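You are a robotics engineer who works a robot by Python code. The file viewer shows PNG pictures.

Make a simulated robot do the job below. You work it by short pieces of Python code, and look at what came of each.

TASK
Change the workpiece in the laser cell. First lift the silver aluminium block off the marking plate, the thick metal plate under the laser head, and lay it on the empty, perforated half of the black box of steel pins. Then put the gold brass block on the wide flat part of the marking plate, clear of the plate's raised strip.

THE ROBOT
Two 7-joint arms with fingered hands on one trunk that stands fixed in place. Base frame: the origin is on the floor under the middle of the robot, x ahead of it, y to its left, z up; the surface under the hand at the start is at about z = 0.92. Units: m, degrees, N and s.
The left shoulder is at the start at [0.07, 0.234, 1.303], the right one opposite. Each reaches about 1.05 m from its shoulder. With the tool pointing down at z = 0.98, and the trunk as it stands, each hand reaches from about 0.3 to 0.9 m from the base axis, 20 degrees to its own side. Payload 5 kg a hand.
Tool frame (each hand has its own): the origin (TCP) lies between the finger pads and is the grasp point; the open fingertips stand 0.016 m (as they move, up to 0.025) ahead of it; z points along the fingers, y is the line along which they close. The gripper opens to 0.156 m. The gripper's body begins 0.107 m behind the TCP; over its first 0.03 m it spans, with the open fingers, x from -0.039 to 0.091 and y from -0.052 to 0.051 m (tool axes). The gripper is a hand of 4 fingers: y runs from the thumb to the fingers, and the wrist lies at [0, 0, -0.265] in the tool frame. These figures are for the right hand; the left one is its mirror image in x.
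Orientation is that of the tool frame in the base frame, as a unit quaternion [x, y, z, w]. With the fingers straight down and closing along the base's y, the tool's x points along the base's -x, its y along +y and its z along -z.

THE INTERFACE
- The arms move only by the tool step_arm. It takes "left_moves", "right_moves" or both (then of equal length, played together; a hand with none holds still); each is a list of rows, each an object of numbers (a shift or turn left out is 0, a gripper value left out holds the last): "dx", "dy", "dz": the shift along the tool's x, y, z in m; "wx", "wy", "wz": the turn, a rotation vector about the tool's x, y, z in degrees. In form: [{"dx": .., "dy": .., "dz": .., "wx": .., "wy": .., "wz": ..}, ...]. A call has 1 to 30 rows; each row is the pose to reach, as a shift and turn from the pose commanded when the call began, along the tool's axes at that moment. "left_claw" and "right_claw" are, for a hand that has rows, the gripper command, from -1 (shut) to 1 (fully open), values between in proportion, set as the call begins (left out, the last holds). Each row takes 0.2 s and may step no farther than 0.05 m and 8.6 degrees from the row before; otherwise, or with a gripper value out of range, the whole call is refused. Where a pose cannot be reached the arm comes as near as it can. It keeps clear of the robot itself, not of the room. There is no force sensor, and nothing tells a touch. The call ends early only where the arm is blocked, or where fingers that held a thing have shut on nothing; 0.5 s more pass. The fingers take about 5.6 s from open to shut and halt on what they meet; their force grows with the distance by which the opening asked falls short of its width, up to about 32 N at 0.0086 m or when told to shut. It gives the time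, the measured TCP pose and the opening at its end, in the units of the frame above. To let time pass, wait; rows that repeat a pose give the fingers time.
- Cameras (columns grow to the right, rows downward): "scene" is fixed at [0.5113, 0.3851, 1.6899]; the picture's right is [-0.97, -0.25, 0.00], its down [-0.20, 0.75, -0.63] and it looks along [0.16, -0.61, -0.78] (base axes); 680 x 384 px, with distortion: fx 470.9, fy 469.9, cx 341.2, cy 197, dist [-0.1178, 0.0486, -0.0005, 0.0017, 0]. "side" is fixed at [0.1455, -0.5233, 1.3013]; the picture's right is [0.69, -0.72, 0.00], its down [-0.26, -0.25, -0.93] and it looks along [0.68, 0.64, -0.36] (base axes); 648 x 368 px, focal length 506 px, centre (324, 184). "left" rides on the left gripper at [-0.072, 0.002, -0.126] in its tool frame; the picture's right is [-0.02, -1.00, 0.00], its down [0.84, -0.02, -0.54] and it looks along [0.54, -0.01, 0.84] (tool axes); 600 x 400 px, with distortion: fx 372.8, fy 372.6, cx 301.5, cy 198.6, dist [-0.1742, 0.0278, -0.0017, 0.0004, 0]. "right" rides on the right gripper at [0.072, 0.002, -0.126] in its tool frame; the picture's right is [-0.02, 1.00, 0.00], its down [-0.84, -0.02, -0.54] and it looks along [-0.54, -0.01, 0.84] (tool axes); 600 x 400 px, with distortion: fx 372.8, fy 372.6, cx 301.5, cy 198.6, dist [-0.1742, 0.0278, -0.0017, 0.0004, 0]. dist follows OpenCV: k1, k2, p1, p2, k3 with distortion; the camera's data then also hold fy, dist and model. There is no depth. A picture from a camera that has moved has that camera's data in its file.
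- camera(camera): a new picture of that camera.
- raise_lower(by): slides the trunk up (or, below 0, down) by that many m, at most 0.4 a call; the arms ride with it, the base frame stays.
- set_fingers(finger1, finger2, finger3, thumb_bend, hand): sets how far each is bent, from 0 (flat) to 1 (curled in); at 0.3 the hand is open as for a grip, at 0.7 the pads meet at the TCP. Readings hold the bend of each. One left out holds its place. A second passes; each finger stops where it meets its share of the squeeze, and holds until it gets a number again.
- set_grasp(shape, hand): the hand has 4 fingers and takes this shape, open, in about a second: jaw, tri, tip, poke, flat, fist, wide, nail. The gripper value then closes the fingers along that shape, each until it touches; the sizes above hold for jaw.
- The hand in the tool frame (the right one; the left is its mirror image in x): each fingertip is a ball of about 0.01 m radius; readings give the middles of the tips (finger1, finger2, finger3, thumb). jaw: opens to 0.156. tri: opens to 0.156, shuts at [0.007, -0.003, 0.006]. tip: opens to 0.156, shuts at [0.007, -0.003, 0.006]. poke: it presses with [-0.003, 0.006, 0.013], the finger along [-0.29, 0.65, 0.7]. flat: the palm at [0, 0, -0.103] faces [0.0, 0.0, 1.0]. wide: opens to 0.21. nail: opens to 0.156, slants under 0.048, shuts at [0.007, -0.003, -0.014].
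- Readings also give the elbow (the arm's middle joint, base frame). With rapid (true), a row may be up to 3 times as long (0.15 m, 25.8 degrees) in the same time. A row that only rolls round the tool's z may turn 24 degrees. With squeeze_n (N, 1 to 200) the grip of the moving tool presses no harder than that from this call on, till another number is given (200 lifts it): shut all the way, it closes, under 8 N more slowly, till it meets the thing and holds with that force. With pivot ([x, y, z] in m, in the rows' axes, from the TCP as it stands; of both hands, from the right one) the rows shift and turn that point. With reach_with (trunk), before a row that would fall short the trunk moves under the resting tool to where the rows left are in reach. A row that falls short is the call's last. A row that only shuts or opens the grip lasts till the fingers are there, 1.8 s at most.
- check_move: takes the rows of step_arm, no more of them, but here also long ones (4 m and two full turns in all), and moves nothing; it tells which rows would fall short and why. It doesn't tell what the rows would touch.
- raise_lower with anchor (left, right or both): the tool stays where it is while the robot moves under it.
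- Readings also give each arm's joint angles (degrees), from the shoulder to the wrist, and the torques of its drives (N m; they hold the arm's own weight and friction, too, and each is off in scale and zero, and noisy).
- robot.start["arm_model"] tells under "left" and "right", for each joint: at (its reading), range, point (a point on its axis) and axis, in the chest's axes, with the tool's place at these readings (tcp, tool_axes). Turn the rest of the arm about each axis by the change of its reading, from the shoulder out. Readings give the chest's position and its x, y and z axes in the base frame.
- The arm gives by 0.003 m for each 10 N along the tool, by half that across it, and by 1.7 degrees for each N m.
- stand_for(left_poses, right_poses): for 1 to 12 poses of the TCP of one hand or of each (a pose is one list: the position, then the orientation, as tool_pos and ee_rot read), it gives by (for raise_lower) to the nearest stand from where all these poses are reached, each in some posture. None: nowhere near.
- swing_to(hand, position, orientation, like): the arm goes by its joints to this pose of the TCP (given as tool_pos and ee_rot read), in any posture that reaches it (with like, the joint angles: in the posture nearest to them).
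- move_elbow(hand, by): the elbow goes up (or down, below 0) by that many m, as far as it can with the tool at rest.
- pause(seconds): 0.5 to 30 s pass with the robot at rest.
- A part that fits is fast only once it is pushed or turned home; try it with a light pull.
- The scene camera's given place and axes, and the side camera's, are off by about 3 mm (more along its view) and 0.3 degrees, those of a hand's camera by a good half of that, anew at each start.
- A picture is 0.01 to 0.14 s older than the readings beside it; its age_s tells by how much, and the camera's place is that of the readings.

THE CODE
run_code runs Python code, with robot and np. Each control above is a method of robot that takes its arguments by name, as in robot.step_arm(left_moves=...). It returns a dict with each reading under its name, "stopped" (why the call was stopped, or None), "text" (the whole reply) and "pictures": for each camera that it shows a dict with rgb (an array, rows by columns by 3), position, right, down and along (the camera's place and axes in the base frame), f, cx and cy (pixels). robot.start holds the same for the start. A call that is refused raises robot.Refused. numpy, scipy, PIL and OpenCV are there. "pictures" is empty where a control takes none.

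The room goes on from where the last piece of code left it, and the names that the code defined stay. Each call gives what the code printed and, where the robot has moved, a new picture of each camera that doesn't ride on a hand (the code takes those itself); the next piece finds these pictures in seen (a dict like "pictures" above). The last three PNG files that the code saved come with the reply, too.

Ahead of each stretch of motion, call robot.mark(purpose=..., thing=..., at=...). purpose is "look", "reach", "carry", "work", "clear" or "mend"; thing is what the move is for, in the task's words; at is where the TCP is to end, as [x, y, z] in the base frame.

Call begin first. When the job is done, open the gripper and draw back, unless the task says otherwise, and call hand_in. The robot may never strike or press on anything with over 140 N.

Request:
begin()

```text
The code runs in /workdir/runs/start0.
clock: 0.0
left_tool_pos: [0.7192, 0.1785, 1.1367]
left_ee_rot: [0.0, 1.0, 0.0, 0.0]
left_width: 0.1559
left_shape: jaw
left_bend: [0.3, 0.3, 0.3, 0.3]
left_fingertips: [[-0.0216, 0.0879, 0.0063], [0.0219, 0.0877, 0.0049], [0.0222, -0.0886, 0.0059], [-0.0219, -0.088, 0.0065]]
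left_joint angles: [101.2, 36.1, -95.3, 65.2, -82.3, 95.0, -60.9]
left_joint torques: [30.52, -0.21, 13.81, -0.24, 1.12, 0.16, -0.15]
left_elbow: [0.3707, 0.4149, 1.3593]
right_tool_pos: [0.4755, -0.2455, 1.1484]
right_ee_rot: [0.0, 1.0, 0.0, -0.001]
right_width: 0.156
right_shape: jaw
right_bend: [0.3, 0.3, 0.3, 0.3]
right_fingertips: [[0.0222, 0.0872, 0.0064], [-0.0218, 0.087, 0.0065], [-0.022, -0.0868, 0.0057], [0.022, -0.0872, 0.0057]]
right_joint angles: [-15.5, 125.4, 20.0, 117.4, -58.7, 76.0, 124.7]
right_joint torques: [17.01, 11.11, 11.02, -6.48, 1.26, 0.2, -0.01]
right_elbow: [0.156, -0.5113, 1.4988]
trunk travel left (down, up): [-0.688, 0.252]
chest position: [0.0001, 0.0005, 1.3024]
chest axes: [[1.0, 0.0, -0.0002], [0.0, 1.0, 0.0001], [0.0002, -0.0001, 1.0]]
at 0 s; pictures: scene, side
```

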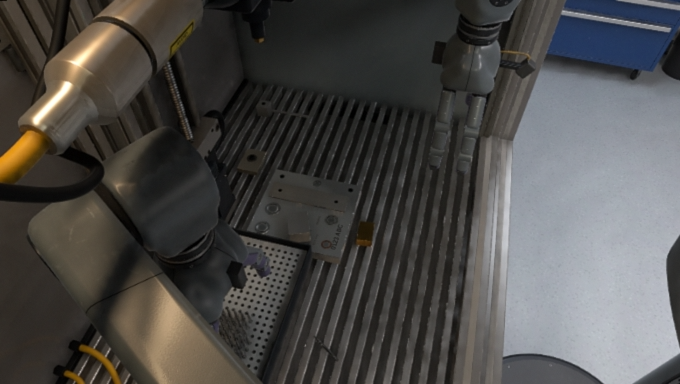

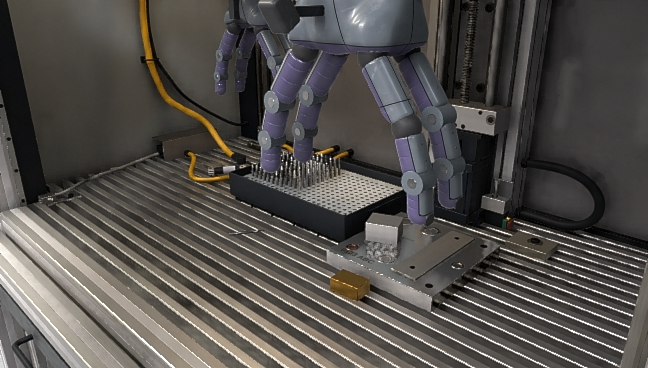

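```python
from PIL import Image
import cv2
print(robot.start.keys())
P={}
for c in ['scene','side','left','right']:
    r=robot.camera(camera=c)
    P[c]=r['pictures'][c]
    print(c,{k:v for k,v in P[c].items() if k!='rgb'})
def crop(p,box,s,name,gamma=1.0):
    im=p['rgb'][box[1]:box[3],box[0]:box[2]]
    im=(255*(im/255.)**gamma).astype(np.uint8)
    im=cv2.resize(im,None,fx=s,fy=s,interpolation=cv2.INTER_CUBIC)
    Image.fromarray(im).save(name)
crop(P['scene'],(200,140,420,380),5,'a.png',0.6)
crop(P['side'],(210,130,570,330),4,'b.png',0.8)
Image.fromarray(np.vstack([P['left']['rgb'],P['right']['rgb']])).resize((900,1200)).save('c.png')
print(robot.start['arm_model'])
```

```text
dict_keys(['stopped', 'text', 'clock', 'left_tool_pos', 'left_ee_rot', 'left_width', 'left_shape', 'left_bend', 'left_fingertips', 'left_joint angles', 'left_joint torques', 'left_elbow', 'right_tool_pos', 'right_ee_rot', 'right_width', 'right_shape', 'right_bend', 'right_fingertips', 'right_joint angles', 'right_joint torques', 'right_elbow', 'trunk travel left (down, up)', 'chest position', 'chest axes', 'pictures', 'arm_model'])
scene {'position': array([0.5113, 0.3851, 1.6899]), 'right': array([-0.967 , -0.2546,  0.    ]), 'down': array([-0.1985,  0.7539, -0.6263]), 'along': array([ 0.1594, -0.6056, -0.7796]), 'f': 470.9, 'cx': 341.2, 'cy': 197.0, 'fy': 469.9, 'dist': array([-0.1178,  0.0486, -0.0005,  0.0017,  0.    ]), 'model': 'radial', 'age_s': 0.115}
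side {'position': array([ 0.1455, -0.5233,  1.3013]), 'right': array([ 0.6901, -0.7237,  0.    ]), 'down': array([-0.2577, -0.2458, -0.9344]), 'along': array([ 0.6763,  0.6449, -0.3561]), 'f': 505.5, 'cx': 324.0, 'cy': 184.0, 'age_s': 0.064}
left {'position': array([0.7905, 0.1805, 1.2598]), 'right': array([ 2.450e-02, -9.997e-01, -2.000e-04]), 'down': array([-0.8398, -0.0207,  0.5425]), 'along': array([-0.5423, -0.0131, -0.8401]), 'f': 372.8, 'cx': 301.5, 'cy': 198.6, 'fy': 372.6, 'dist': array([-0.1742,  0.0278, -0.0017,  0.0004,  0.    ]), 'model': 'radial', 'age_s': 0.039}
right {'position': array([ 0.4028, -0.2433,  1.2751]), 'right': array([2.400e-02, 9.997e-01, 6.000e-04]), 'down': array([ 0.8382, -0.0205,  0.5449]), 'along': array([ 0.5448, -0.0126, -0.8385]), 'f': 372.8, 'cx': 301.5, 'cy': 198.6, 'fy': 372.6, 'dist': array([-0.1742,  0.0278, -0.0017,  0.0004,  0.    ]), 'model': 'radial', 'age_s': 0.035}
{'left': {'at': [101.23, 36.06, -95.27, 65.25, -82.32, 95.04, -60.85], 'range': [[-66.0, 170.0], [-23.0, 147.0], [-147.0, 147.0], [2.0, 144.0], [-164.0, 164.0], [-115.0, 115.0], [-172.0, 172.0]], 'point': [[0.0698, 0.1571, 0.0001], [0.0698, 0.2337, 0.0001], [0.1534, 0.2957, 0.0167], [0.3679, 0.4141, 0.0562], [0.501, 0.3772, 0.0725], [0.7182, 0.1787, 0.0978], [0.7182, 0.1787, 0.0428]], 'axis': [[0.0, -1.0, 0.0001], [-0.1949, 0.0001, 0.9808], [-0.7929, -0.5887, -0.1576], [0.1411, 0.0742, -0.9872], [-0.8704, 0.4845, -0.088], [0.4864, 0.8737, -0.0002], [0.0, 0.0002, 1.0]], 'slides': [False, False, False, False, False, False, False], 'tcp': [0.7182, 0.1786, -0.1668], 'tool_axes': [[-1.0, -0.0008, 0.0], [-0.0008, 1.0, -0.0002], [0.0, -0.0002, -1.0]]}, 'right': {'at': [-15.53, 125.42, 19.98, 117.43, -58.74, 75.95, 124.66], 'range': [[-66.0, 170.0], [-23.0, 147.0], [-147.0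, 147.0], [2.0, 144.0], [-164.0, 164.0], [-115.0, 115.0], [-172.0, 172.0]], 'point': [[0.0698, -0.1569, 0.0001], [0.0698, -0.2335, 0.0001], [0.0861, -0.3194, 0.059], [0.1564, -0.5134, 0.1969], [0.2837, -0.4596, 0.1807], [0.4747, -0.2454, 0.1111], [0.4747, -0.2454, 0.0561]], 'axis': [[0.0, -1.0, 0.0001], [-0.9636, 0.0, 0.2675], [0.155, -0.8149, 0.5584], [-0.1244, 0.5447, 0.8294], [0.7985, 0.5511, -0.2422], [-0.568, 0.823, 0.0], [0.0005, 0.0003, -1.0]], 'slides': [False, False, False, False, False, False, False], 'tcp': [0.4748, -0.2453, -0.1535], 'tool_axes': [[-1.0, 0.0008, -0.0005], [0.0008, 1.0, 0.0003], [0.0005, 0.0003, -1.0]]}}
at 0 s; pictures: a.png, b.png, c.png
```

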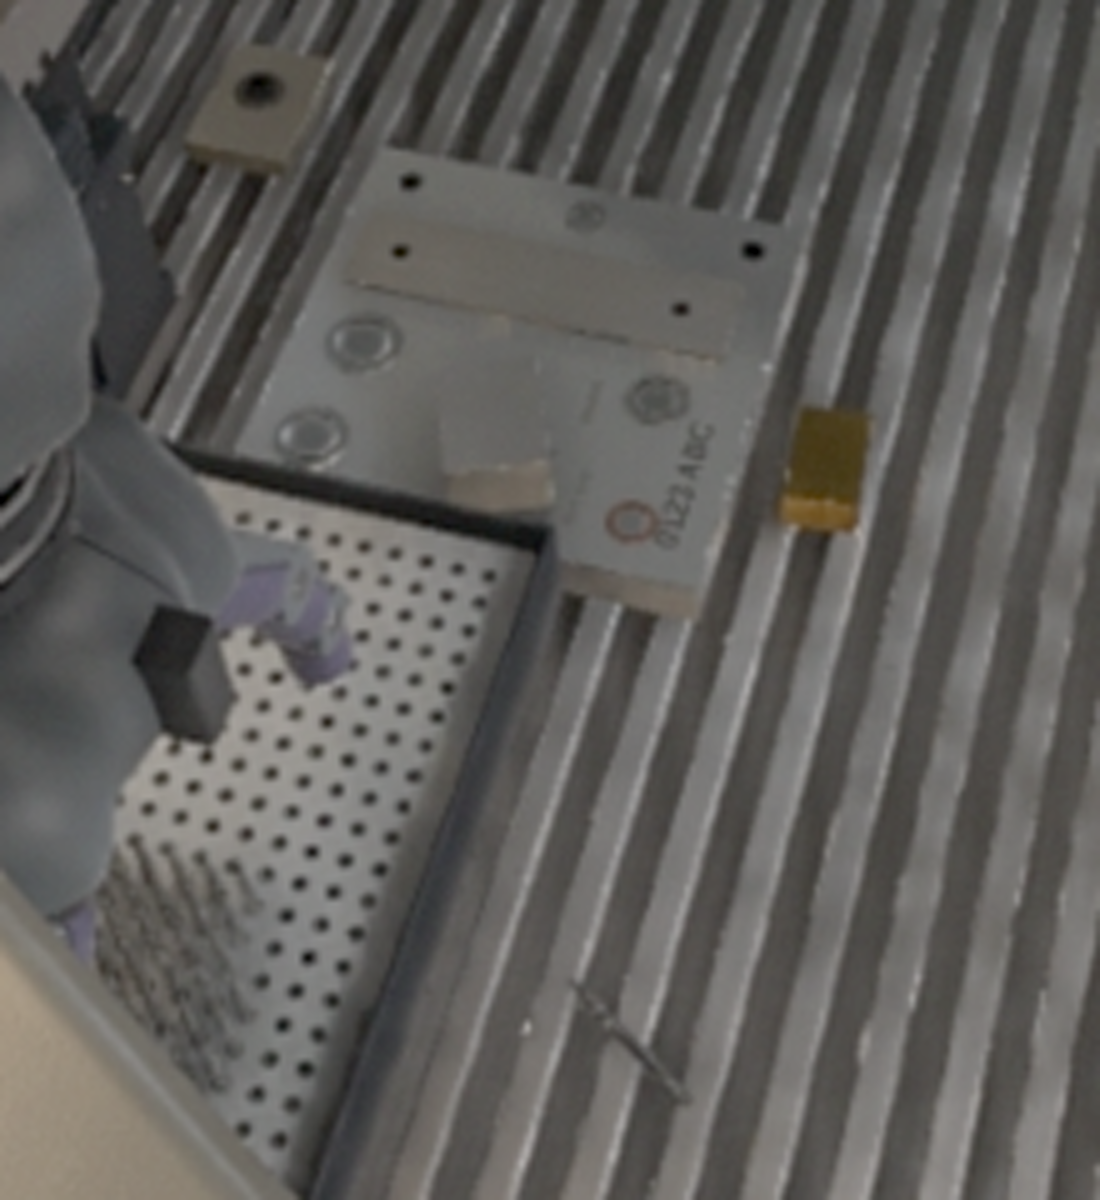

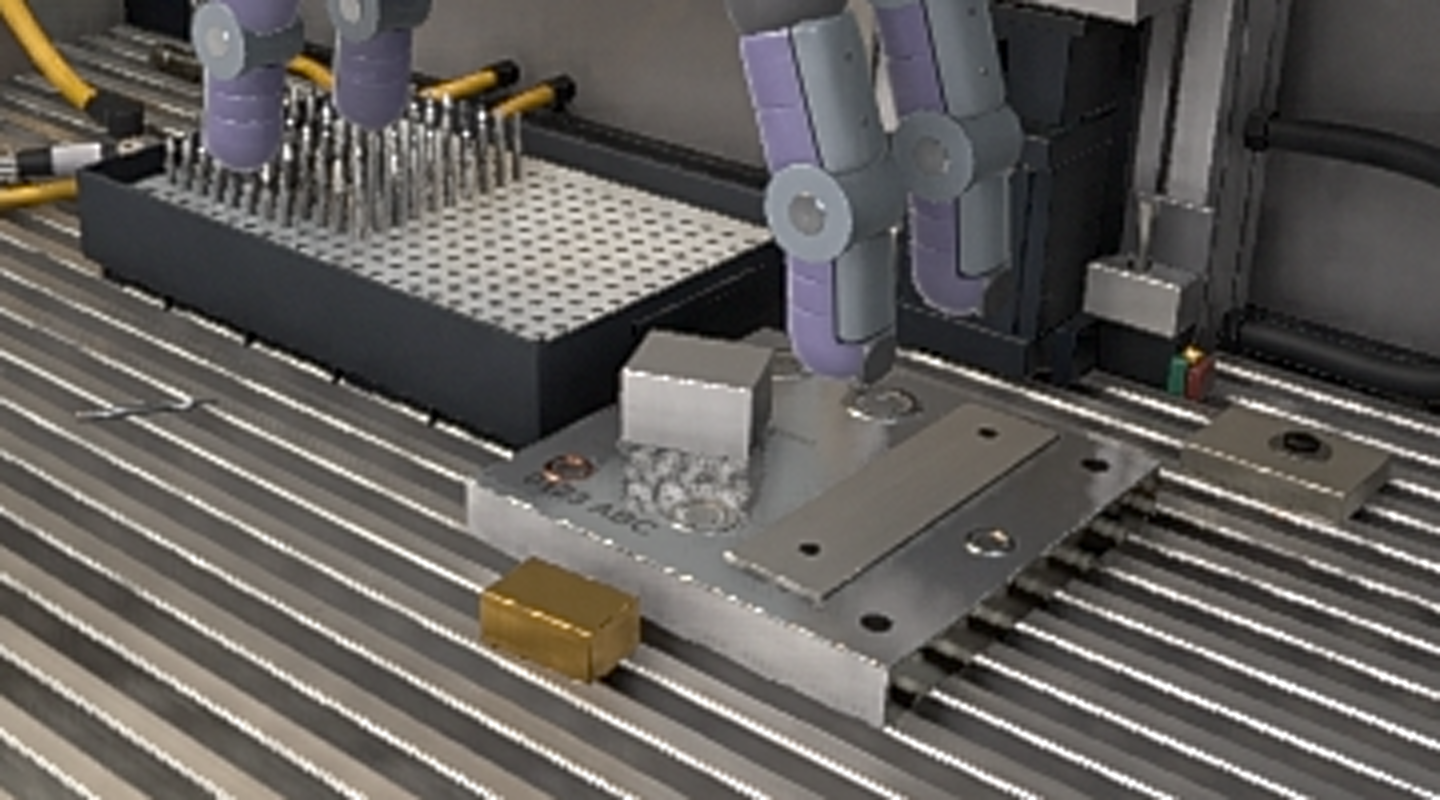

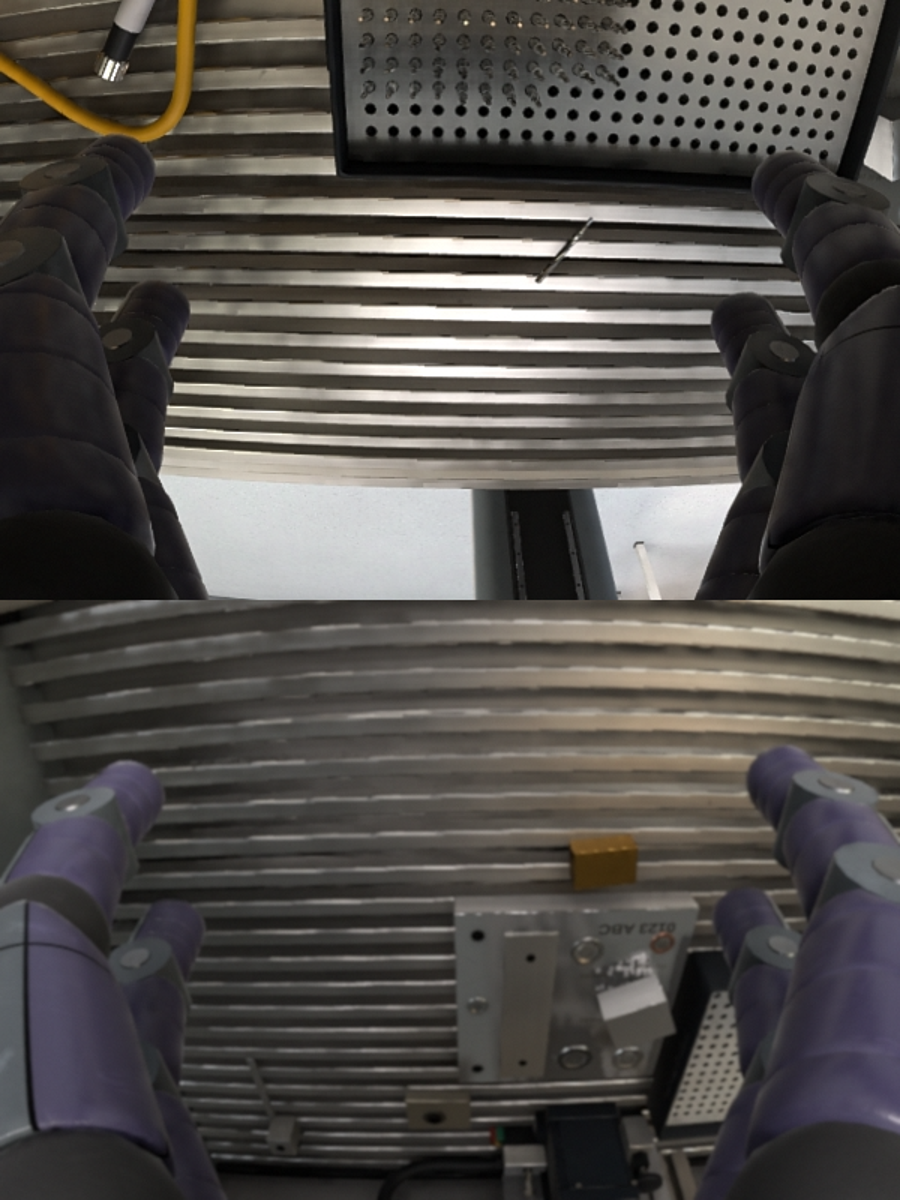

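```python
crop(P['scene'],(0,0,680,384),2.5,'a.png',0.55)
crop(P['side'],(0,0,648,368),2.5,'b.png',0.7)
crop(P['right'],(260,130,520,400),5,'c.png',0.8)
```

```text
at 0 s; pictures: a.png, b.png, c.png
```

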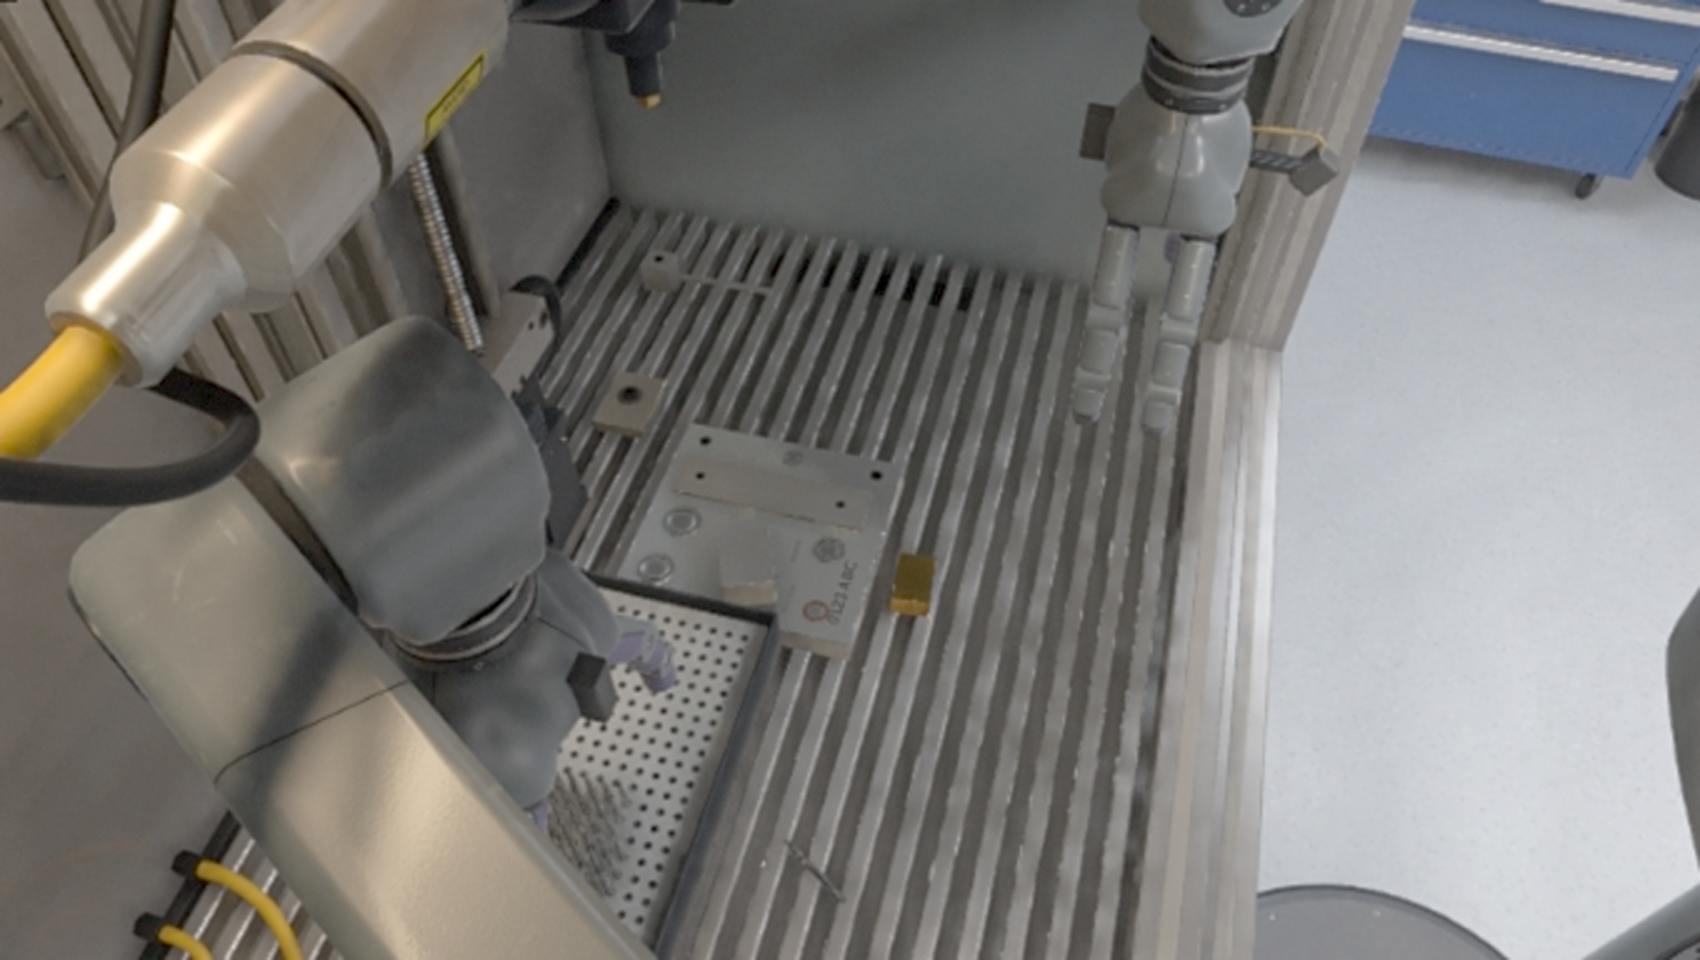

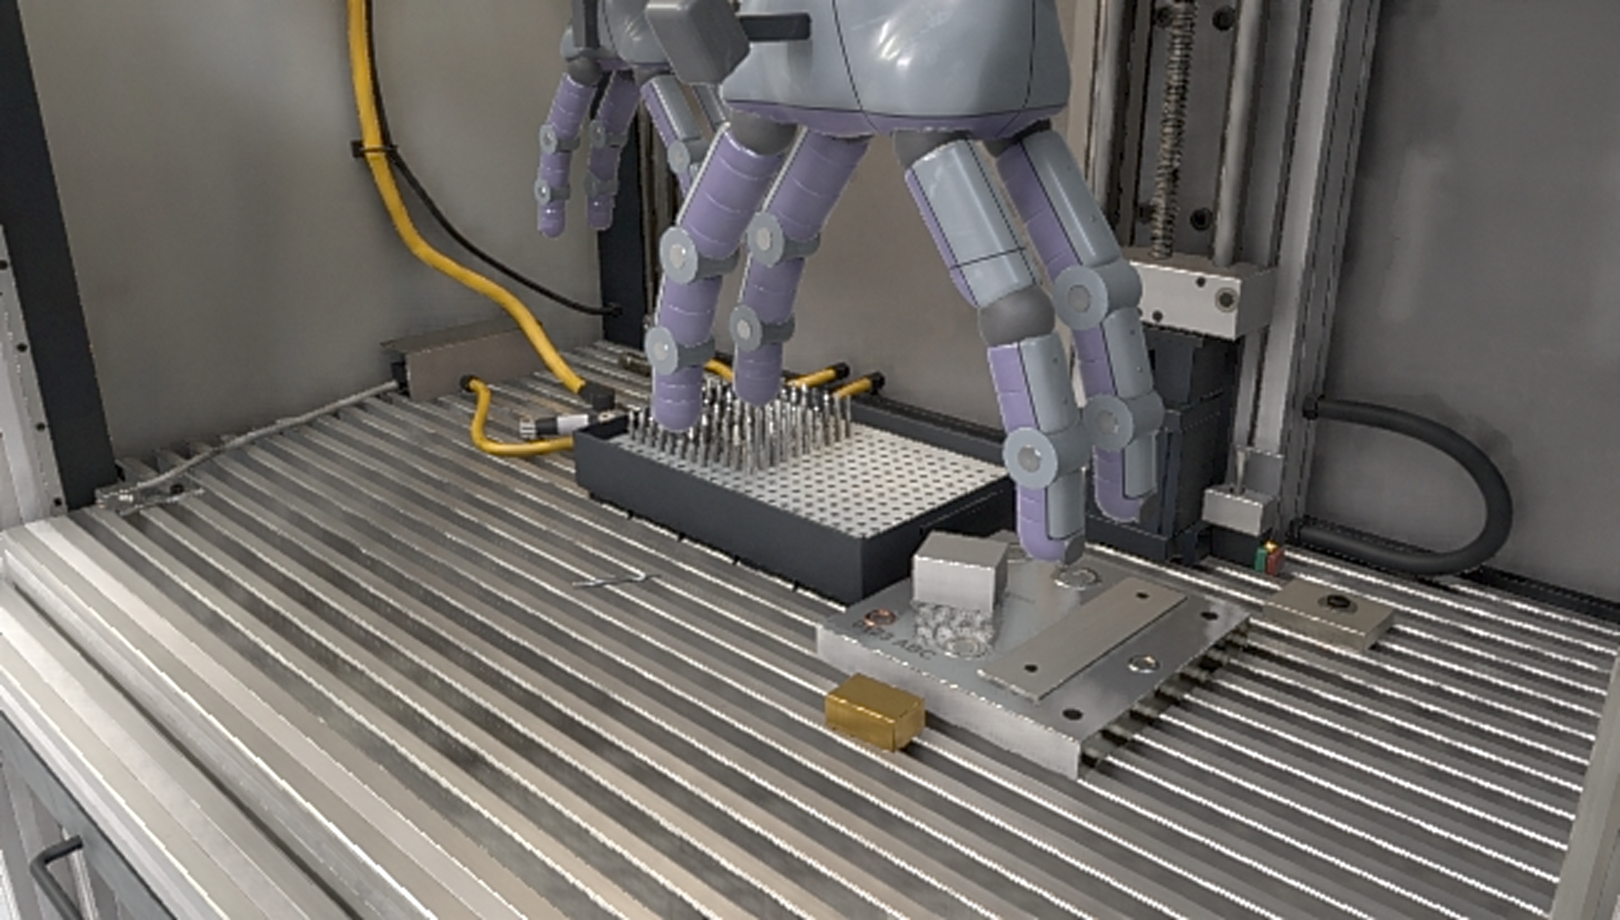

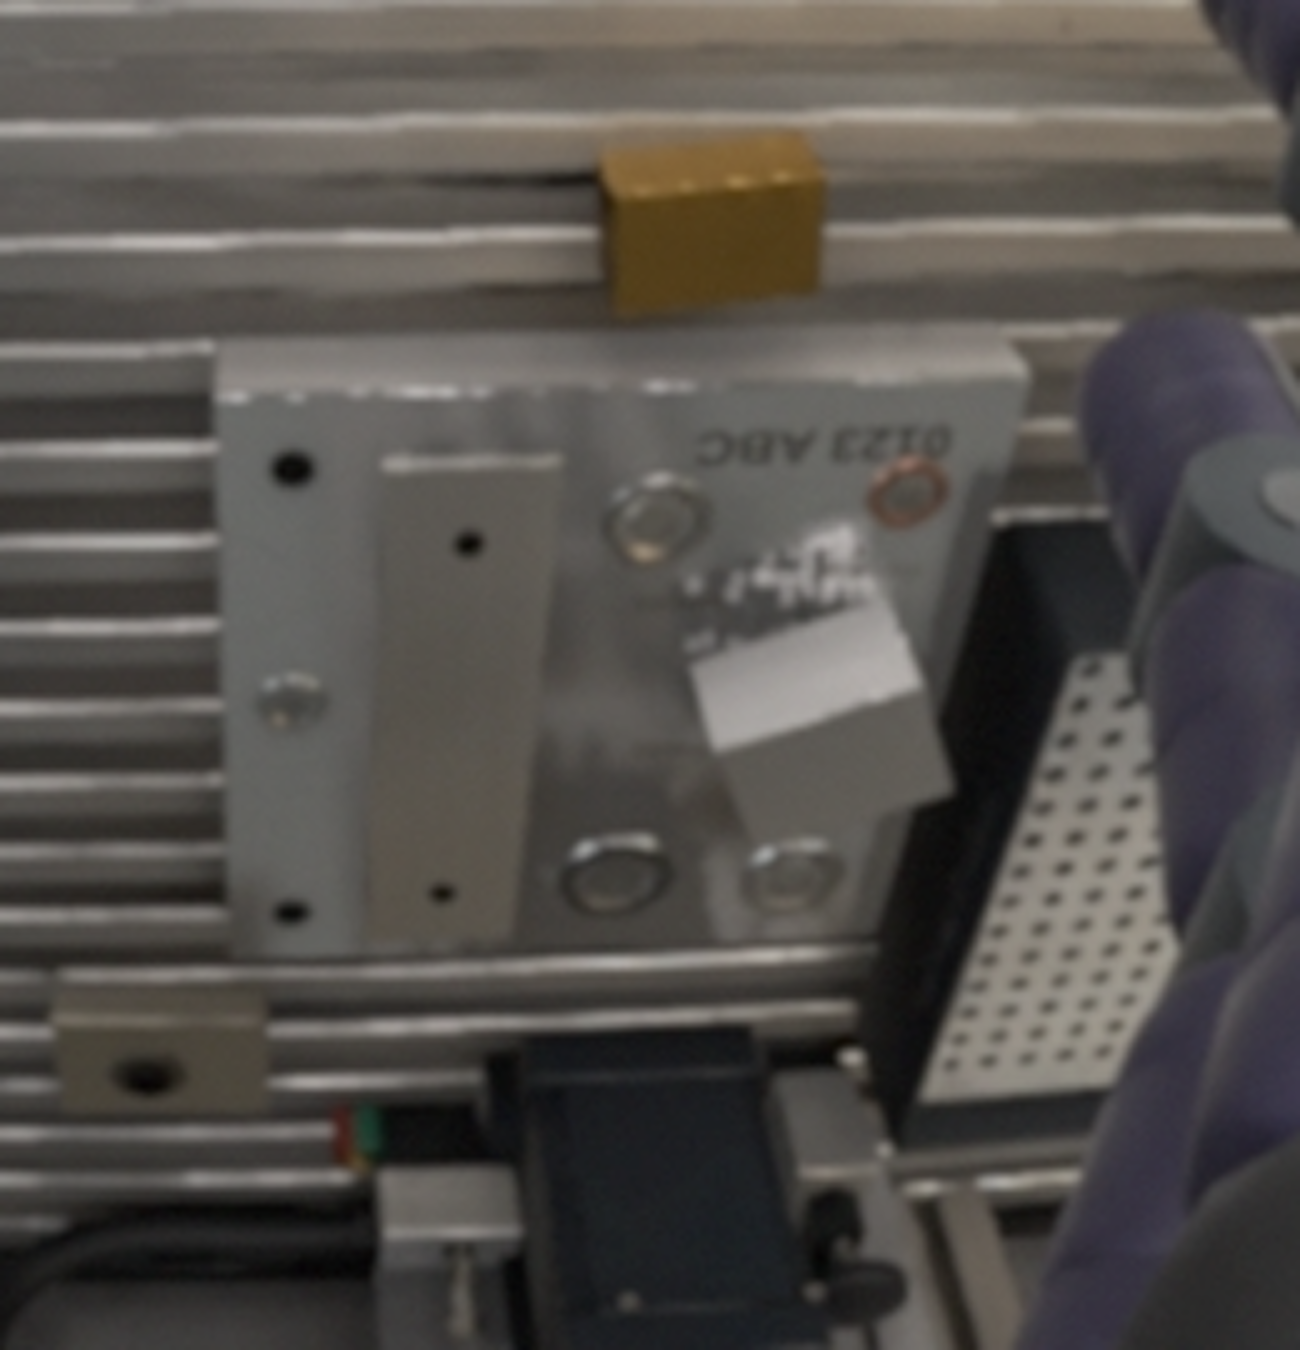

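```python
def K(p): return np.array([[p['f'],0,p['cx']],[0,p.get('fy',p['f']),p['cy']],[0,0,1.]])
def Rc(p): return np.array([p['right'],p['down'],p['along']])
def ray(p,uv):
    d=np.array(p.get('dist',np.zeros(5)),float)
    n=cv2.undistortPointsIter(np.array([[uv]],float),K(p),d,None,None,(3,100,1e-9))[0,0]
    v=Rc(p).T@np.array([n[0],n[1],1]); return np.array(p['position']),v/np.linalg.norm(v)
def proj(p,X):
    X=np.atleast_2d(X).astype(float)
    c=(X-p['position'])@Rc(p).T
    d=np.array(p.get('dist',np.zeros(5)),float)
    return cv2.projectPoints(c,np.zeros(3),np.zeros(3),K(p),d)[0][:,0]
def onz(p,uv,z):
    o,v=ray(p,uv); return o+v*(z-o[2])/v[2]
def tri(obs):
    A=np.zeros((3,3));b=np.zeros(3);L=[]
    for p,uv in obs:
        o,v=ray(p,uv);M=np.eye(3)-np.outer(v,v);A+=M;b+=M@o;L.append((M,o))
    X=np.linalg.solve(A,b); return X,[round(float(np.linalg.norm(M@(X-o)))*1000,1) for M,o in L]
def un(box,s): return lambda x,y:(box[0]+(x+.5)/s-.5,box[1]+(y+.5)/s-.5)
sc=lambda x,y:(P['scene'],un((200,140),5)(x,y))
sd=lambda x,y:(P['side'],un((210,130),4)(x,y))
rt=lambda x,y:(P['right'],un((260,130),5)(x,y))
np.set_printoptions(precision=4,suppress=True)
F={'hole near':[sc(752,250),sd(876,623),rt(292,469)],
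'hole far':[sc(410,181),sd(1095,465),rt(291,912)],
'strip hole near':[sc(681,309),sd(808,549),rt(469,543)],
'strip hole far':[sc(400,251),sd(988,433),rt(442,893)],
'copper ring':[sc(631,521),sd(568,467),rt(908,492)],
'ring2':[sc(658,399),sd(706,516),rt(657,518)],
'ring3':[sc(364,343),sd(884,404),rt(615,874)],
'plate near +y top':[sc(697,590),sd(468,482),rt(1028,378)],
'plate near -y top':[sc(810,226),sd(886,668),rt(217,398)],
'plate far -y top':[sc(386,148),sd(1160,460),rt(232,957)],
'brass top near +y':[sc(858,502),sd(481,594),rt(826,177)],
'brass top near -y':[sc(870,412),sd(592,632),rt(614,192)],
'brass top far -y':[sc(800,407),sd(640,598),rt(615,316)],
'brass top far +y':[sc(783,497),sd(532,560),rt(817,293)],
'al top near +y':[sc(549,461),sd(622,369),rt(922,686)],
'al top near -y':[sd(752,388),rt(716,754)],
'al top far +y':[sc(446,474),sd(650,333),rt(955,792)],
'al top far -y':[sd(775,348),rt(757,851)],
'al bot near +y':[sd(622,440),rt(880,600)],
'al bot near -y':[sd(750,459),rt(690,667)],
'box near -y top':[sc(556,528),sd(541,343)],
'strip near +y':[sc(724,360),sd(727,555),rt(562,461)],
'strip far +y':[sc(345,283),sd(965,405)],
}
T={}
for k,o in F.items():
    X,e=tri(o);T[k]=X;print(k,X,e)
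```

```text
hole near [ 0.6547 -0.2274  0.9379] [4.0, 2.4, 3.3]
hole far [ 0.8054 -0.2274  0.9388] [4.5, 2.2, 3.4]
strip hole near [ 0.6745 -0.1868  0.9412] [3.9, 2.2, 3.1]
strip hole far [ 0.7956 -0.187   0.9417] [4.5, 2.3, 3.2]
copper ring [ 0.6663 -0.0837  0.9385] [3.1, 2.5, 2.5]
ring2 [ 0.6724 -0.1431  0.9377] [3.9, 3.0, 2.3]
ring3 [ 0.7951 -0.1399  0.9382] [4.4, 2.8, 2.5]
plate near +y top [ 0.6349 -0.0611  0.9368] [3.2, 1.8, 2.2]
plate near -y top [ 0.6339 -0.2445  0.9391] [3.3, 1.7, 2.7]
plate far -y top [ 0.8227 -0.2438  0.9396] [6.1, 3.1, 3.7]
brass top near +y [ 0.5846 -0.1159  0.9341] [2.1, 1.3, 2.1]
brass top near -y [ 0.5892 -0.1602  0.9343] [3.1, 3.2, 2.8]
brass top far -y [ 0.6182 -0.157   0.9335] [4.4, 2.7, 3.1]
brass top far +y [ 0.6139 -0.1126  0.9328] [3.1, 1.9, 2.6]
al top near +y [ 0.6978 -0.0833  0.969 ] [4.1, 2.0, 3.1]
al top near -y [ 0.7128 -0.1339  0.9748] [0.3, 0.3]
al top far +y [ 0.7335 -0.068   0.9686] [4.2, 1.5, 2.9]
al top far -y [ 0.7481 -0.1188  0.9744] [0.2, 0.2]
al bot near +y [ 0.6932 -0.0895  0.945 ] [0.8, 0.8]
al bot near -y [ 0.7138 -0.1338  0.9447] [0.0, 0.0]
box near -y top [ 0.6845 -0.0507  0.9747] [2.9, 2.9]
strip near +y [ 0.6522 -0.1674  0.9401] [4.7, 2.8, 2.8]
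strip far +y [ 0.8121 -0.1646  0.9404] [3.6, 3.6]
at 0 s; pictures: none, as the robot has not moved
```

```python
def avg(c,n=6):
    ps=[robot.camera(camera=c)['pictures'][c] for _ in range(n)]
    p=dict(ps[-1]);p['rgb']=np.mean([q['rgb'].astype(float) for q in ps],0).round().astype(np.uint8);return p
for c in P: P[c]=avg(c)
crop(P['scene'],(150,0,330,90),8,'a.png',0.4)
crop(P['left'],(200,0,600,210),4,'b.png',0.6)
crop(P['scene'],(235,195,385,285),10,'c.png',0.6)
```

```text
at 0 s; pictures: a.png, b.png, c.png
```

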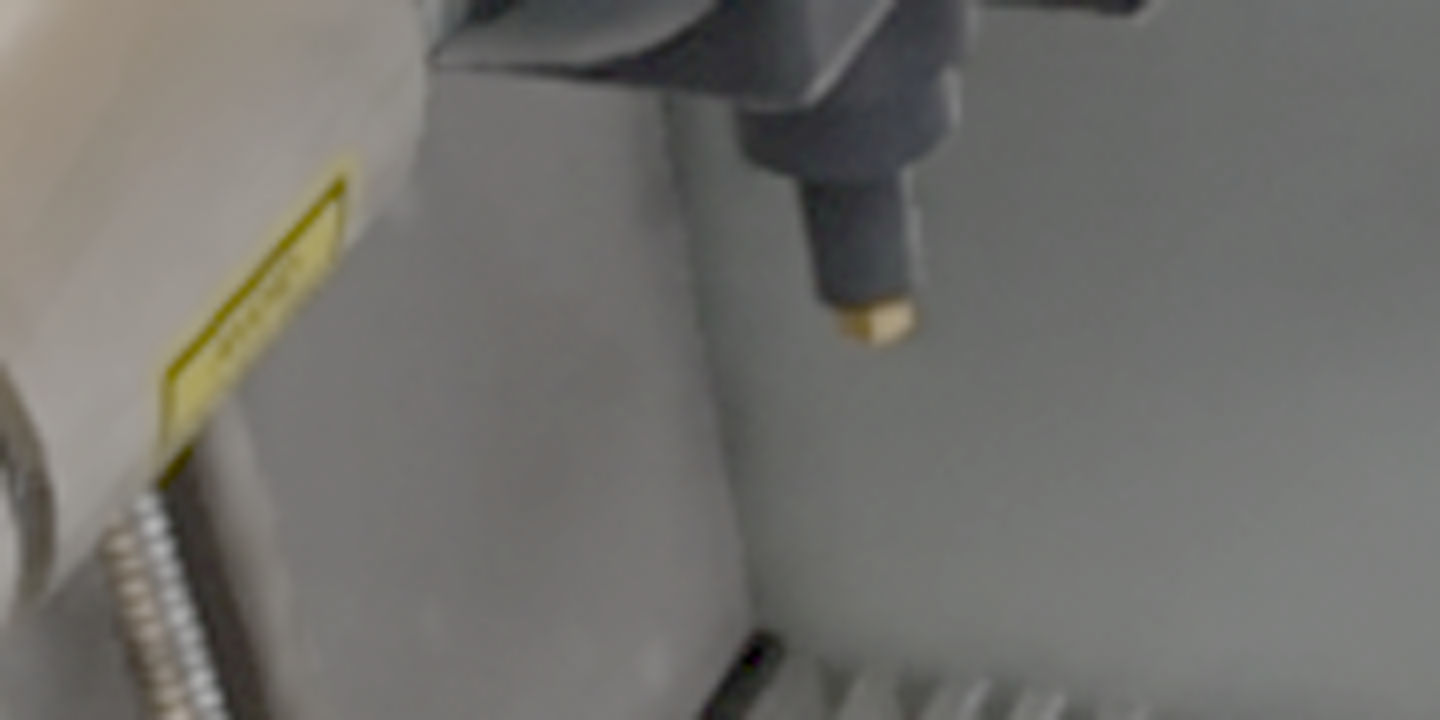

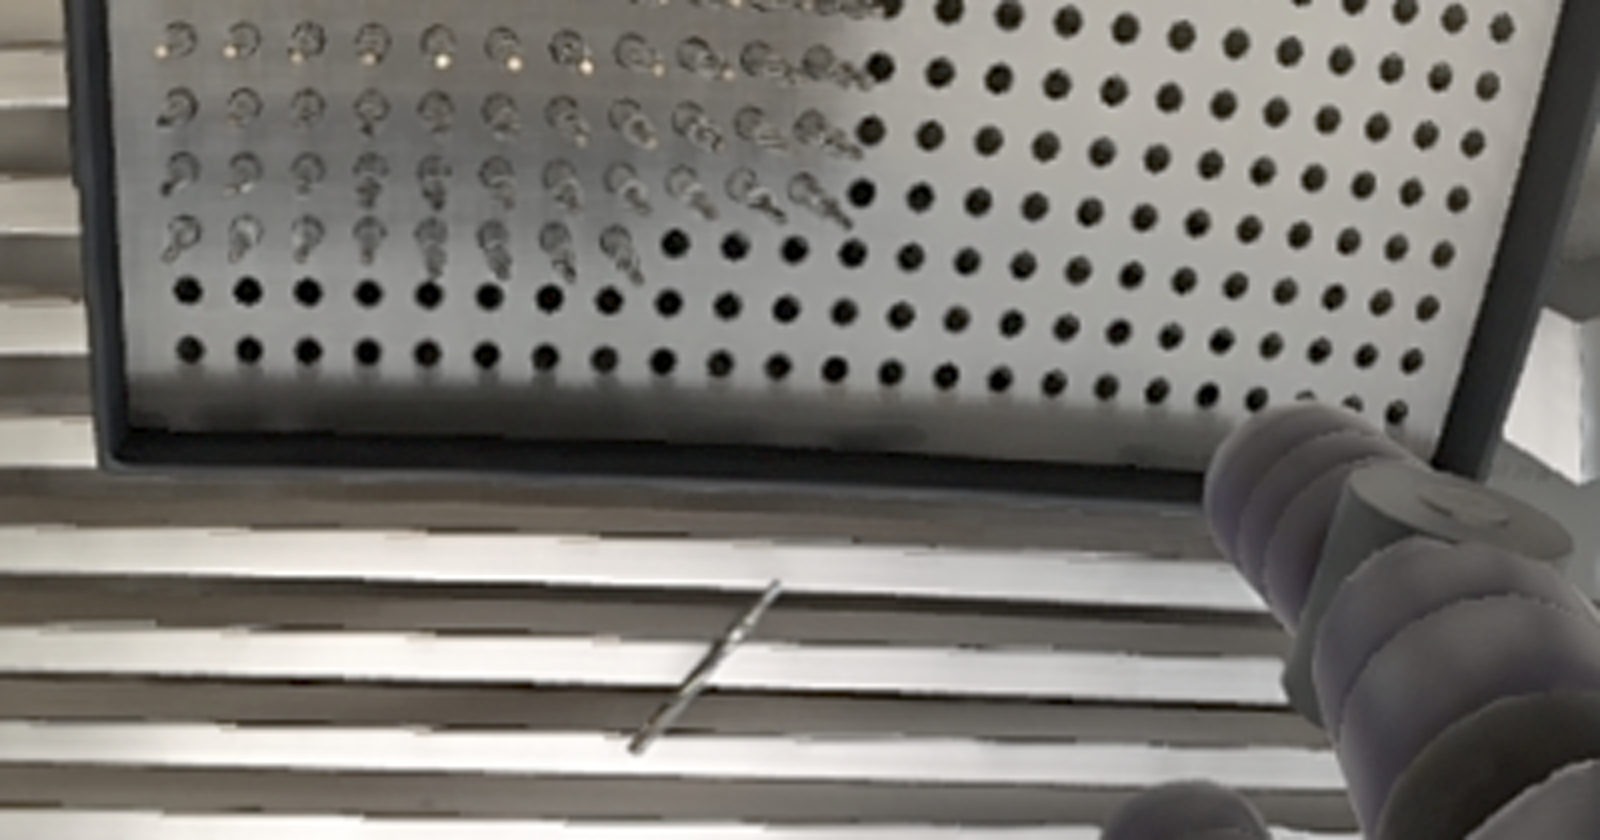

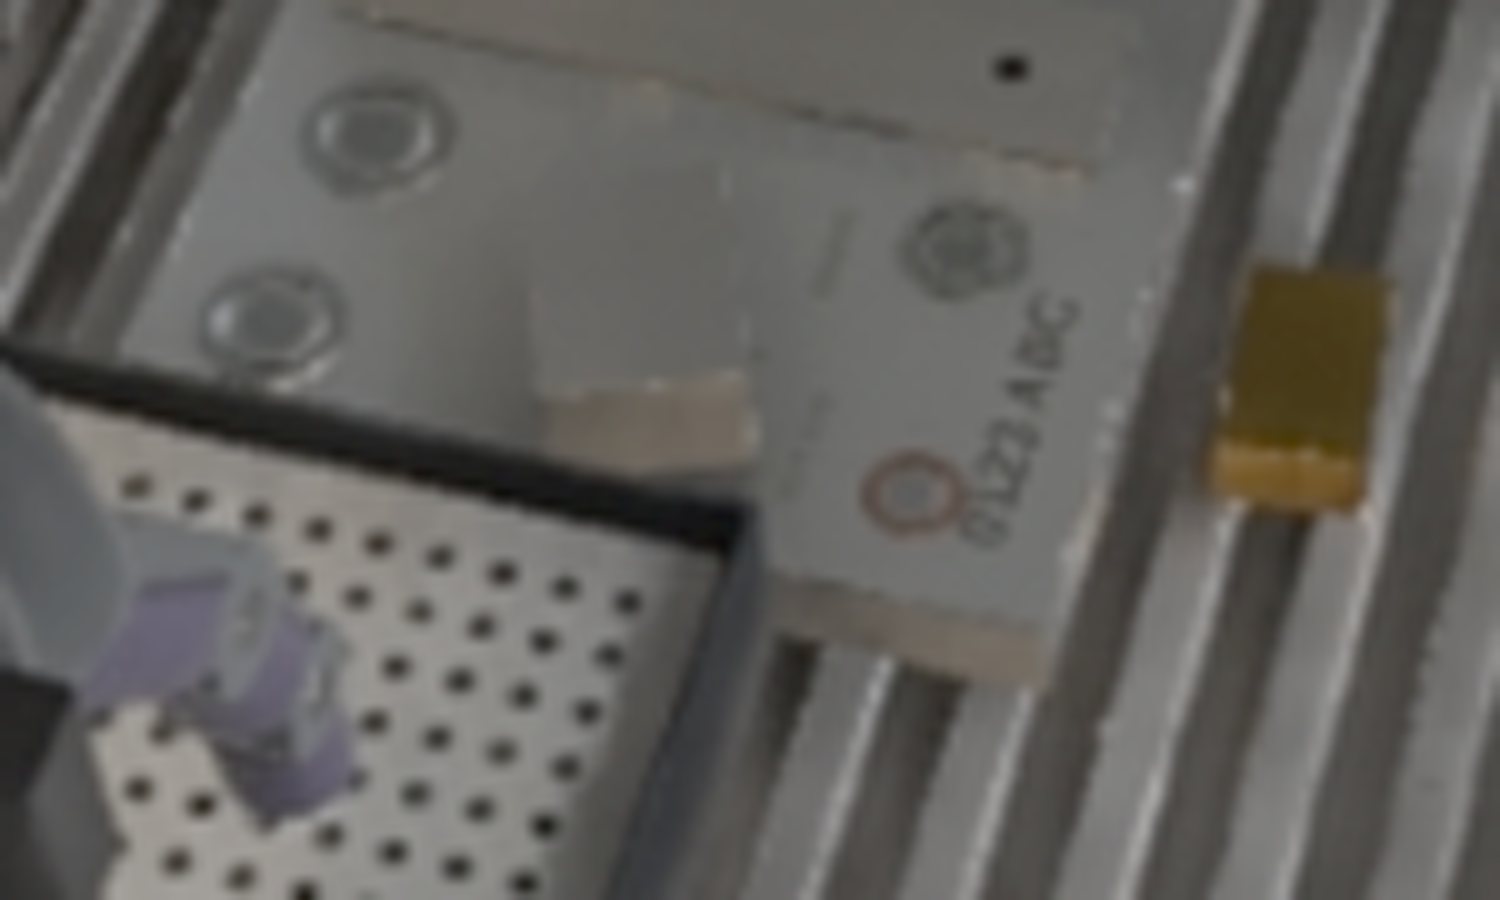

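```python
from scipy.optimize import least_squares
from scipy.spatial.transform import Rotation as Rot, Slerp
sc=lambda x,y:('scene',un((200,140),5)(x,y))
s2=lambda x,y:('scene',un((235,195),10)(x,y))
sd=lambda x,y:('side',un((210,130),4)(x,y))
rt=lambda x,y:('right',un((260,130),5)(x,y))
lf=lambda x,y:('left',un((200,0),4)(x,y))
F={'hole near':[sc(752,250),sd(876,623),rt(292,469)],
'hole far':[sc(410,181),sd(1095,465),rt(291,912)],
'strip hole near':[sc(681,309),sd(808,549),rt(469,543)],
'strip hole far':[sc(400,251),sd(988,433),rt(442,893)],
'copper ring':[sc(631,521),sd(568,467),rt(908,492)],
'ring2':[sc(658,399),sd(706,516),rt(657,518)],
'ring3':[sc(364,343),sd(884,404),rt(615,874)],
'ring4':[sc(586,214),sd(990,542),rt(293,702)],
'ring5':[s2(272,323),rt(792,877)],
'plate near +y top':[sc(697,590),sd(468,482),rt(1028,378)],
'plate near -y top':[sc(810,226),sd(886,668),rt(217,398)],
'plate near -y bot':[sd(885,726),rt(215,342)],
'plate far -y top':[sc(386,148),sd(1160,460),rt(232,957)],
'brass top near +y':[s2(1368,455),sd(481,594),rt(826,177)],
'brass top near -y':[s2(1392,272),sd(592,632),rt(614,192)],
'brass top far -y':[s2(1252,264),sd(640,598),rt(615,316)],
'brass top far +y':[s2(1217,443),sd(532,560),rt(817,293)],
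'al top near +y':[s2(748,372),sd(622,369),rt(922,686)],
'al top near -y':[s2(724,160),sd(752,388),rt(716,754)],
'al top far +y':[s2(540,396),sd(650,333),rt(955,792)],
'al top far -y':[sd(775,348),rt(757,851)],
'al bot near +y':[sd(622,440),rt(880,600)],
'al bot near -y':[sd(750,459),rt(690,667)],
'box near -y top':[s2(762,503),sd(541,343)],
'box near +y top':[lf(104,468),sd(80,170)],
'perf 0':[s2(628,602),lf(1396,411)],
'perf 3':[s2(566,767),lf(1256,399)],
'perf 4':[s2(544,825),lf(1207,395)],
'perf 0,4':[s2(378,543),lf(1457,199)],
'perf 0,7':[s2(196,500),lf(1501,27)],
'drill a':[sc(574,982),lf(778,581),sd(212,402)],
'drill b':[sc(688,1102),lf(633,751),sd(78,416)],
'clamp screw':[sc(258,87),sd(1300,441),rt(148,1078)],
}
cams=['scene','side','left','right']
def adj(p,x):
    q=dict(p);R=Rot.from_rotvec(x[3:]).as_matrix()
    q['position']=np.array(p['position'])+x[:3]
    for k in ['right','down','along']: q[k]=R@np.array(p[k])
    return q
names=list(F)
X0=np.array([tri([(P[c],uv) for c,uv in F[k]])[0] for k in names])
def res(x):
    Q={c:adj(P[c],x[6*i:6*i+6]) for i,c in enumerate(cams)}
    X=x[24:].reshape(-1,3);r=[]
    for j,k in enumerate(names):
        w=0.3 if ('hole' in k or 'perf' in k or 'ring' in k) else 0.7
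        for c,uv in F[k]: r+=list((proj(Q[c],X[j])[0]-uv)/w)
    for i,c in enumerate(cams):
        s=1 if i<2 else 0.55
        d=Rc(P[c])@x[6*i:6*i+3]
        r+=list(d/(np.array([.002,.002,.004])*s))+list(x[6*i+3:6*i+6]/(np.radians(.22)*s))
    r.append((X[0,2]-X[1,2])/.0003)
    return np.array(r)
s=least_squares(res,np.r_[np.zeros(24),X0.ravel()],x_scale=.001,loss='soft_l1')
print(s.cost)
CX={c:s.x[6*i:6*i+6] for i,c in enumerate(cams)}
for c in cams: print(c,CX[c][:3]*1000,np.degrees(CX[c][3:]))
Q={c:adj(P[c],CX[c]) for c in cams}
T=dict(zip(names,s.x[24:].reshape(-1,3)))
for k in names: print(k,T[k],tri([(Q[c],uv) for c,uv in F[k]])[1])
```

```text
19.1452682380804
scene [ 0.4733 -2.3091 -0.0972] [-0.3979 -0.022  -0.0906]
side [ 0.7297 -0.6309  0.209 ] [-0.0827  0.053  -0.0041]
left [-0.4827  0.7067 -0.4054] [ 0.0348  0.0077 -0.0489]
right [ 0.2456 -0.0513 -0.6181] [-0.0036  0.0015 -0.0024]
hole near [ 0.6521 -0.2307  0.9423] [0.1, 0.2, 0.2]
hole far [ 0.8024 -0.2305  0.9424] [0.1, 0.3, 0.3]
strip hole near [ 0.672  -0.1904  0.9453] [0.1, 0.2, 0.3]
strip hole far [ 0.7925 -0.1905  0.9454] [0.2, 0.1, 0.2]
copper ring [ 0.6637 -0.0882  0.9423] [0.2, 0.3, 0.4]
ring2 [ 0.6696 -0.1469  0.9417] [0.3, 0.9, 0.6]
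ring3 [ 0.7919 -0.1436  0.9418] [0.3, 0.7, 0.3]
ring4 [ 0.724  -0.2307  0.9423] [0.7, 0.2, 0.6]
ring5 [ 0.7959 -0.094   0.9422] [0.1, 0.1]
plate near +y top [ 0.6328 -0.0657  0.9407] [0.3, 0.5, 0.7]
plate near -y top [ 0.6317 -0.2473  0.943 ] [0.6, 0.7, 0.5]
plate near -y bot [ 0.6328 -0.2476  0.9202] [0.4, 0.4]
plate far -y top [ 0.8197 -0.247   0.9437] [1.4, 0.9, 0.5]
brass top near +y [ 0.5826 -0.12    0.9383] [0.7, 1.1, 0.7]
brass top near -y [ 0.5864 -0.1644  0.9393] [0.6, 0.6, 1.1]
brass top far -y [ 0.616  -0.1611  0.9381] [1.2, 0.5, 0.7]
brass top far +y [ 0.6117 -0.117   0.9371] [0.2, 0.5, 0.5]
al top near +y [ 0.6954 -0.0877  0.9724] [0.6, 0.3, 0.8]
al top near -y [ 0.7144 -0.1337  0.973 ] [0.6, 0.3, 0.4]
al top far +y [ 0.7311 -0.0722  0.9722] [0.4, 0.9, 1.2]
al top far -y [ 0.7507 -0.1181  0.972 ] [0.5, 0.5]
al bot near +y [ 0.6955 -0.089   0.9426] [0.5, 0.5]
al bot near -y [ 0.7159 -0.1334  0.9423] [0.3, 0.3]
box near -y top [ 0.6827 -0.057   0.9775] [0.2, 0.2]
box near +y top [0.6837 0.24   0.9752] [0.4, 0.4]
perf 0 [ 0.704  -0.0405  0.9607] [0.1, 0.1]
perf 3 [ 0.7039 -0.0043  0.9611] [0.0, 0.0]
perf 4 [0.7039 0.0078 0.9614] [0.1, 0.1]
perf 0,4 [ 0.7519 -0.0395  0.9621] [0.1, 0.1]
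perf 0,7 [ 0.7878 -0.0397  0.9621] [0.1, 0.1]
drill a [0.6367 0.0852 0.9199] [0.2, 1.4, 1.2]
drill b [0.5873 0.1166 0.9209] [0.2, 0.2, 0.4]
clamp screw [ 0.8899 -0.2733  0.9348] [0.2, 0.4, 0.5]
at 0 s; pictures: none, as the robot has not moved
```

```python
CMD={h:(np.array(robot.start[h+'_tool_pos']),Rot.from_quat(robot.start[h+'_ee_rot'])) for h in ['left','right']}
DOWN=Rot.from_quat([0,1,0,0])
def ori(yaw_y,tilt=0):  # yaw of the tool's y; tilt>0 leans the wrist toward tool +x
    return Rot.from_euler('z',yaw_y-90,degrees=True)*DOWN*Rot.from_euler('y',-tilt,degrees=True)
def rows(h,poses):
    p0,R0=CMD[h];out=[]
    for p,R in poses:
        d=R0.inv().apply(p-p0);w=(R0.inv()*R).as_rotvec(degrees=True)
        out.append(dict(zip(['dx','dy','dz','wx','wy','wz'],map(float,np.r_[d,w]))))
    return out
ease=lambda t:t*t*(3-2*t)
def path(h,ctrl,R1,n):
    p0,R0=CMD[h];C=np.array([p0]+[np.array(c,float) for c in ctrl]);S=Slerp([0,1],Rot.concatenate([R0,R1]));out=[]
    for i in range(1,n+1):
        t=min(1,ease(i/n));B=C.copy()
        while len(B)>1:B=B[:-1]*(1-t)+B[1:]*t
        out.append((B[0],S(t)))
    return out
def show(r,h):
    for k in ['stopped','clock']+[h+'_'+x for x in ['tool_pos','ee_rot','width','bend','fingertips','joint angles','joint torques','elbow']]+['chest position']: print(k,r.get(k))
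    R=Rot.from_quat(r[h+'_ee_rot']);print('tips world\n',R.apply(r[h+'_fingertips'])+r[h+'_tool_pos'],'\ncmd',CMD[h][0])
def go(h,poses,w=None,**kw):
    a={h+'_moves':rows(h,poses)}
    if w is not None:a[h+'_claw']=2*w/0.156-1
    r=robot.step_arm(**a,**kw);CMD[h]=poses[-1];show(r,h);return r
AL=np.mean([T['al top '+k] for k in ['near +y','near -y','far +y','far -y']],0);print(AL)
RA=ori(23,18);print(RA.as_matrix())
pinL=np.array([0.022,0,0.014])
pre=np.array([AL[0],AL[1],1.005])-RA.apply(pinL)
pl=path('left',[pre+[0,0.05,0.03],pre],RA,17)
o,v=ray(Q['scene'],(260,43))
for p,R in pl[::2]:
    w=p+R.apply([0,0,-.265]);ts=np.linspace(.5,.8,30);print(p,w,np.min(np.linalg.norm(o+ts[:,None]*v-w,axis=1)).round(3))
print(robot.check_move(left_moves=rows('left',pl))['text'])
print('box far',onz(Q['right'],un((260,130),5)(905,1150),0.977),onz(Q['side'],un((210,130),4)(700,170),0.977))
print('motor',onz(Q['right'],un((260,130),5)(525,1040),0.92),onz(Q['right'],un((260,130),5)(750,1030),0.92))
print('pins',onz(Q['left'],un((200,0),4)(803,190),0.962),onz(Q['side'],un((210,130),4)(517,180),0.962))
```

```text
[ 0.7229 -0.1029  0.9724]
[[-0.3716  0.9205  0.1207]
 [ 0.8755  0.3907 -0.2845]
 [-0.309   0.     -0.9511]]
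[0.7194 0.1736 1.1351] [0.7187 0.1741 1.4001] 0.177
[0.7208 0.1392 1.1236] [0.715  0.1435 1.3885] 0.149
[0.723  0.0841 1.1049] [0.7091 0.096  1.3693] 0.111
[0.7253 0.0232 1.0835] [0.7029 0.0463 1.3465] 0.091
[ 0.7273 -0.0317  1.0632] [0.6981 0.0051 1.324 ] 0.088
[ 0.7285 -0.0736  1.0465] [ 0.6958 -0.0225  1.3044] 0.092
[ 0.7292 -0.1003  1.0345] [ 0.6958 -0.0368  1.2896] 0.099
[ 0.7294 -0.1141  1.0275] [ 0.6968 -0.0419  1.2804] 0.104
[ 0.7294 -0.1182  1.0251] [ 0.6974 -0.0428  1.2771] 0.106
every row is in reach
left fingertips at the last pose, as now bent (base frame): [[0.819, -0.105, 1.025], [0.802, -0.066, 1.012], [0.64, -0.135, 1.012], [0.657, -0.174, 1.025]]
box far [ 0.88   -0.0531  0.977 ] [0.8856 0.0207 0.977 ]
motor [ 0.895  -0.1564  0.92  ] [ 0.8953 -0.0847  0.92  ]
pins [0.7399 0.1034 0.962 ] [0.8457 0.1022 0.962 ]
at 0 s; pictures: scene, side
```

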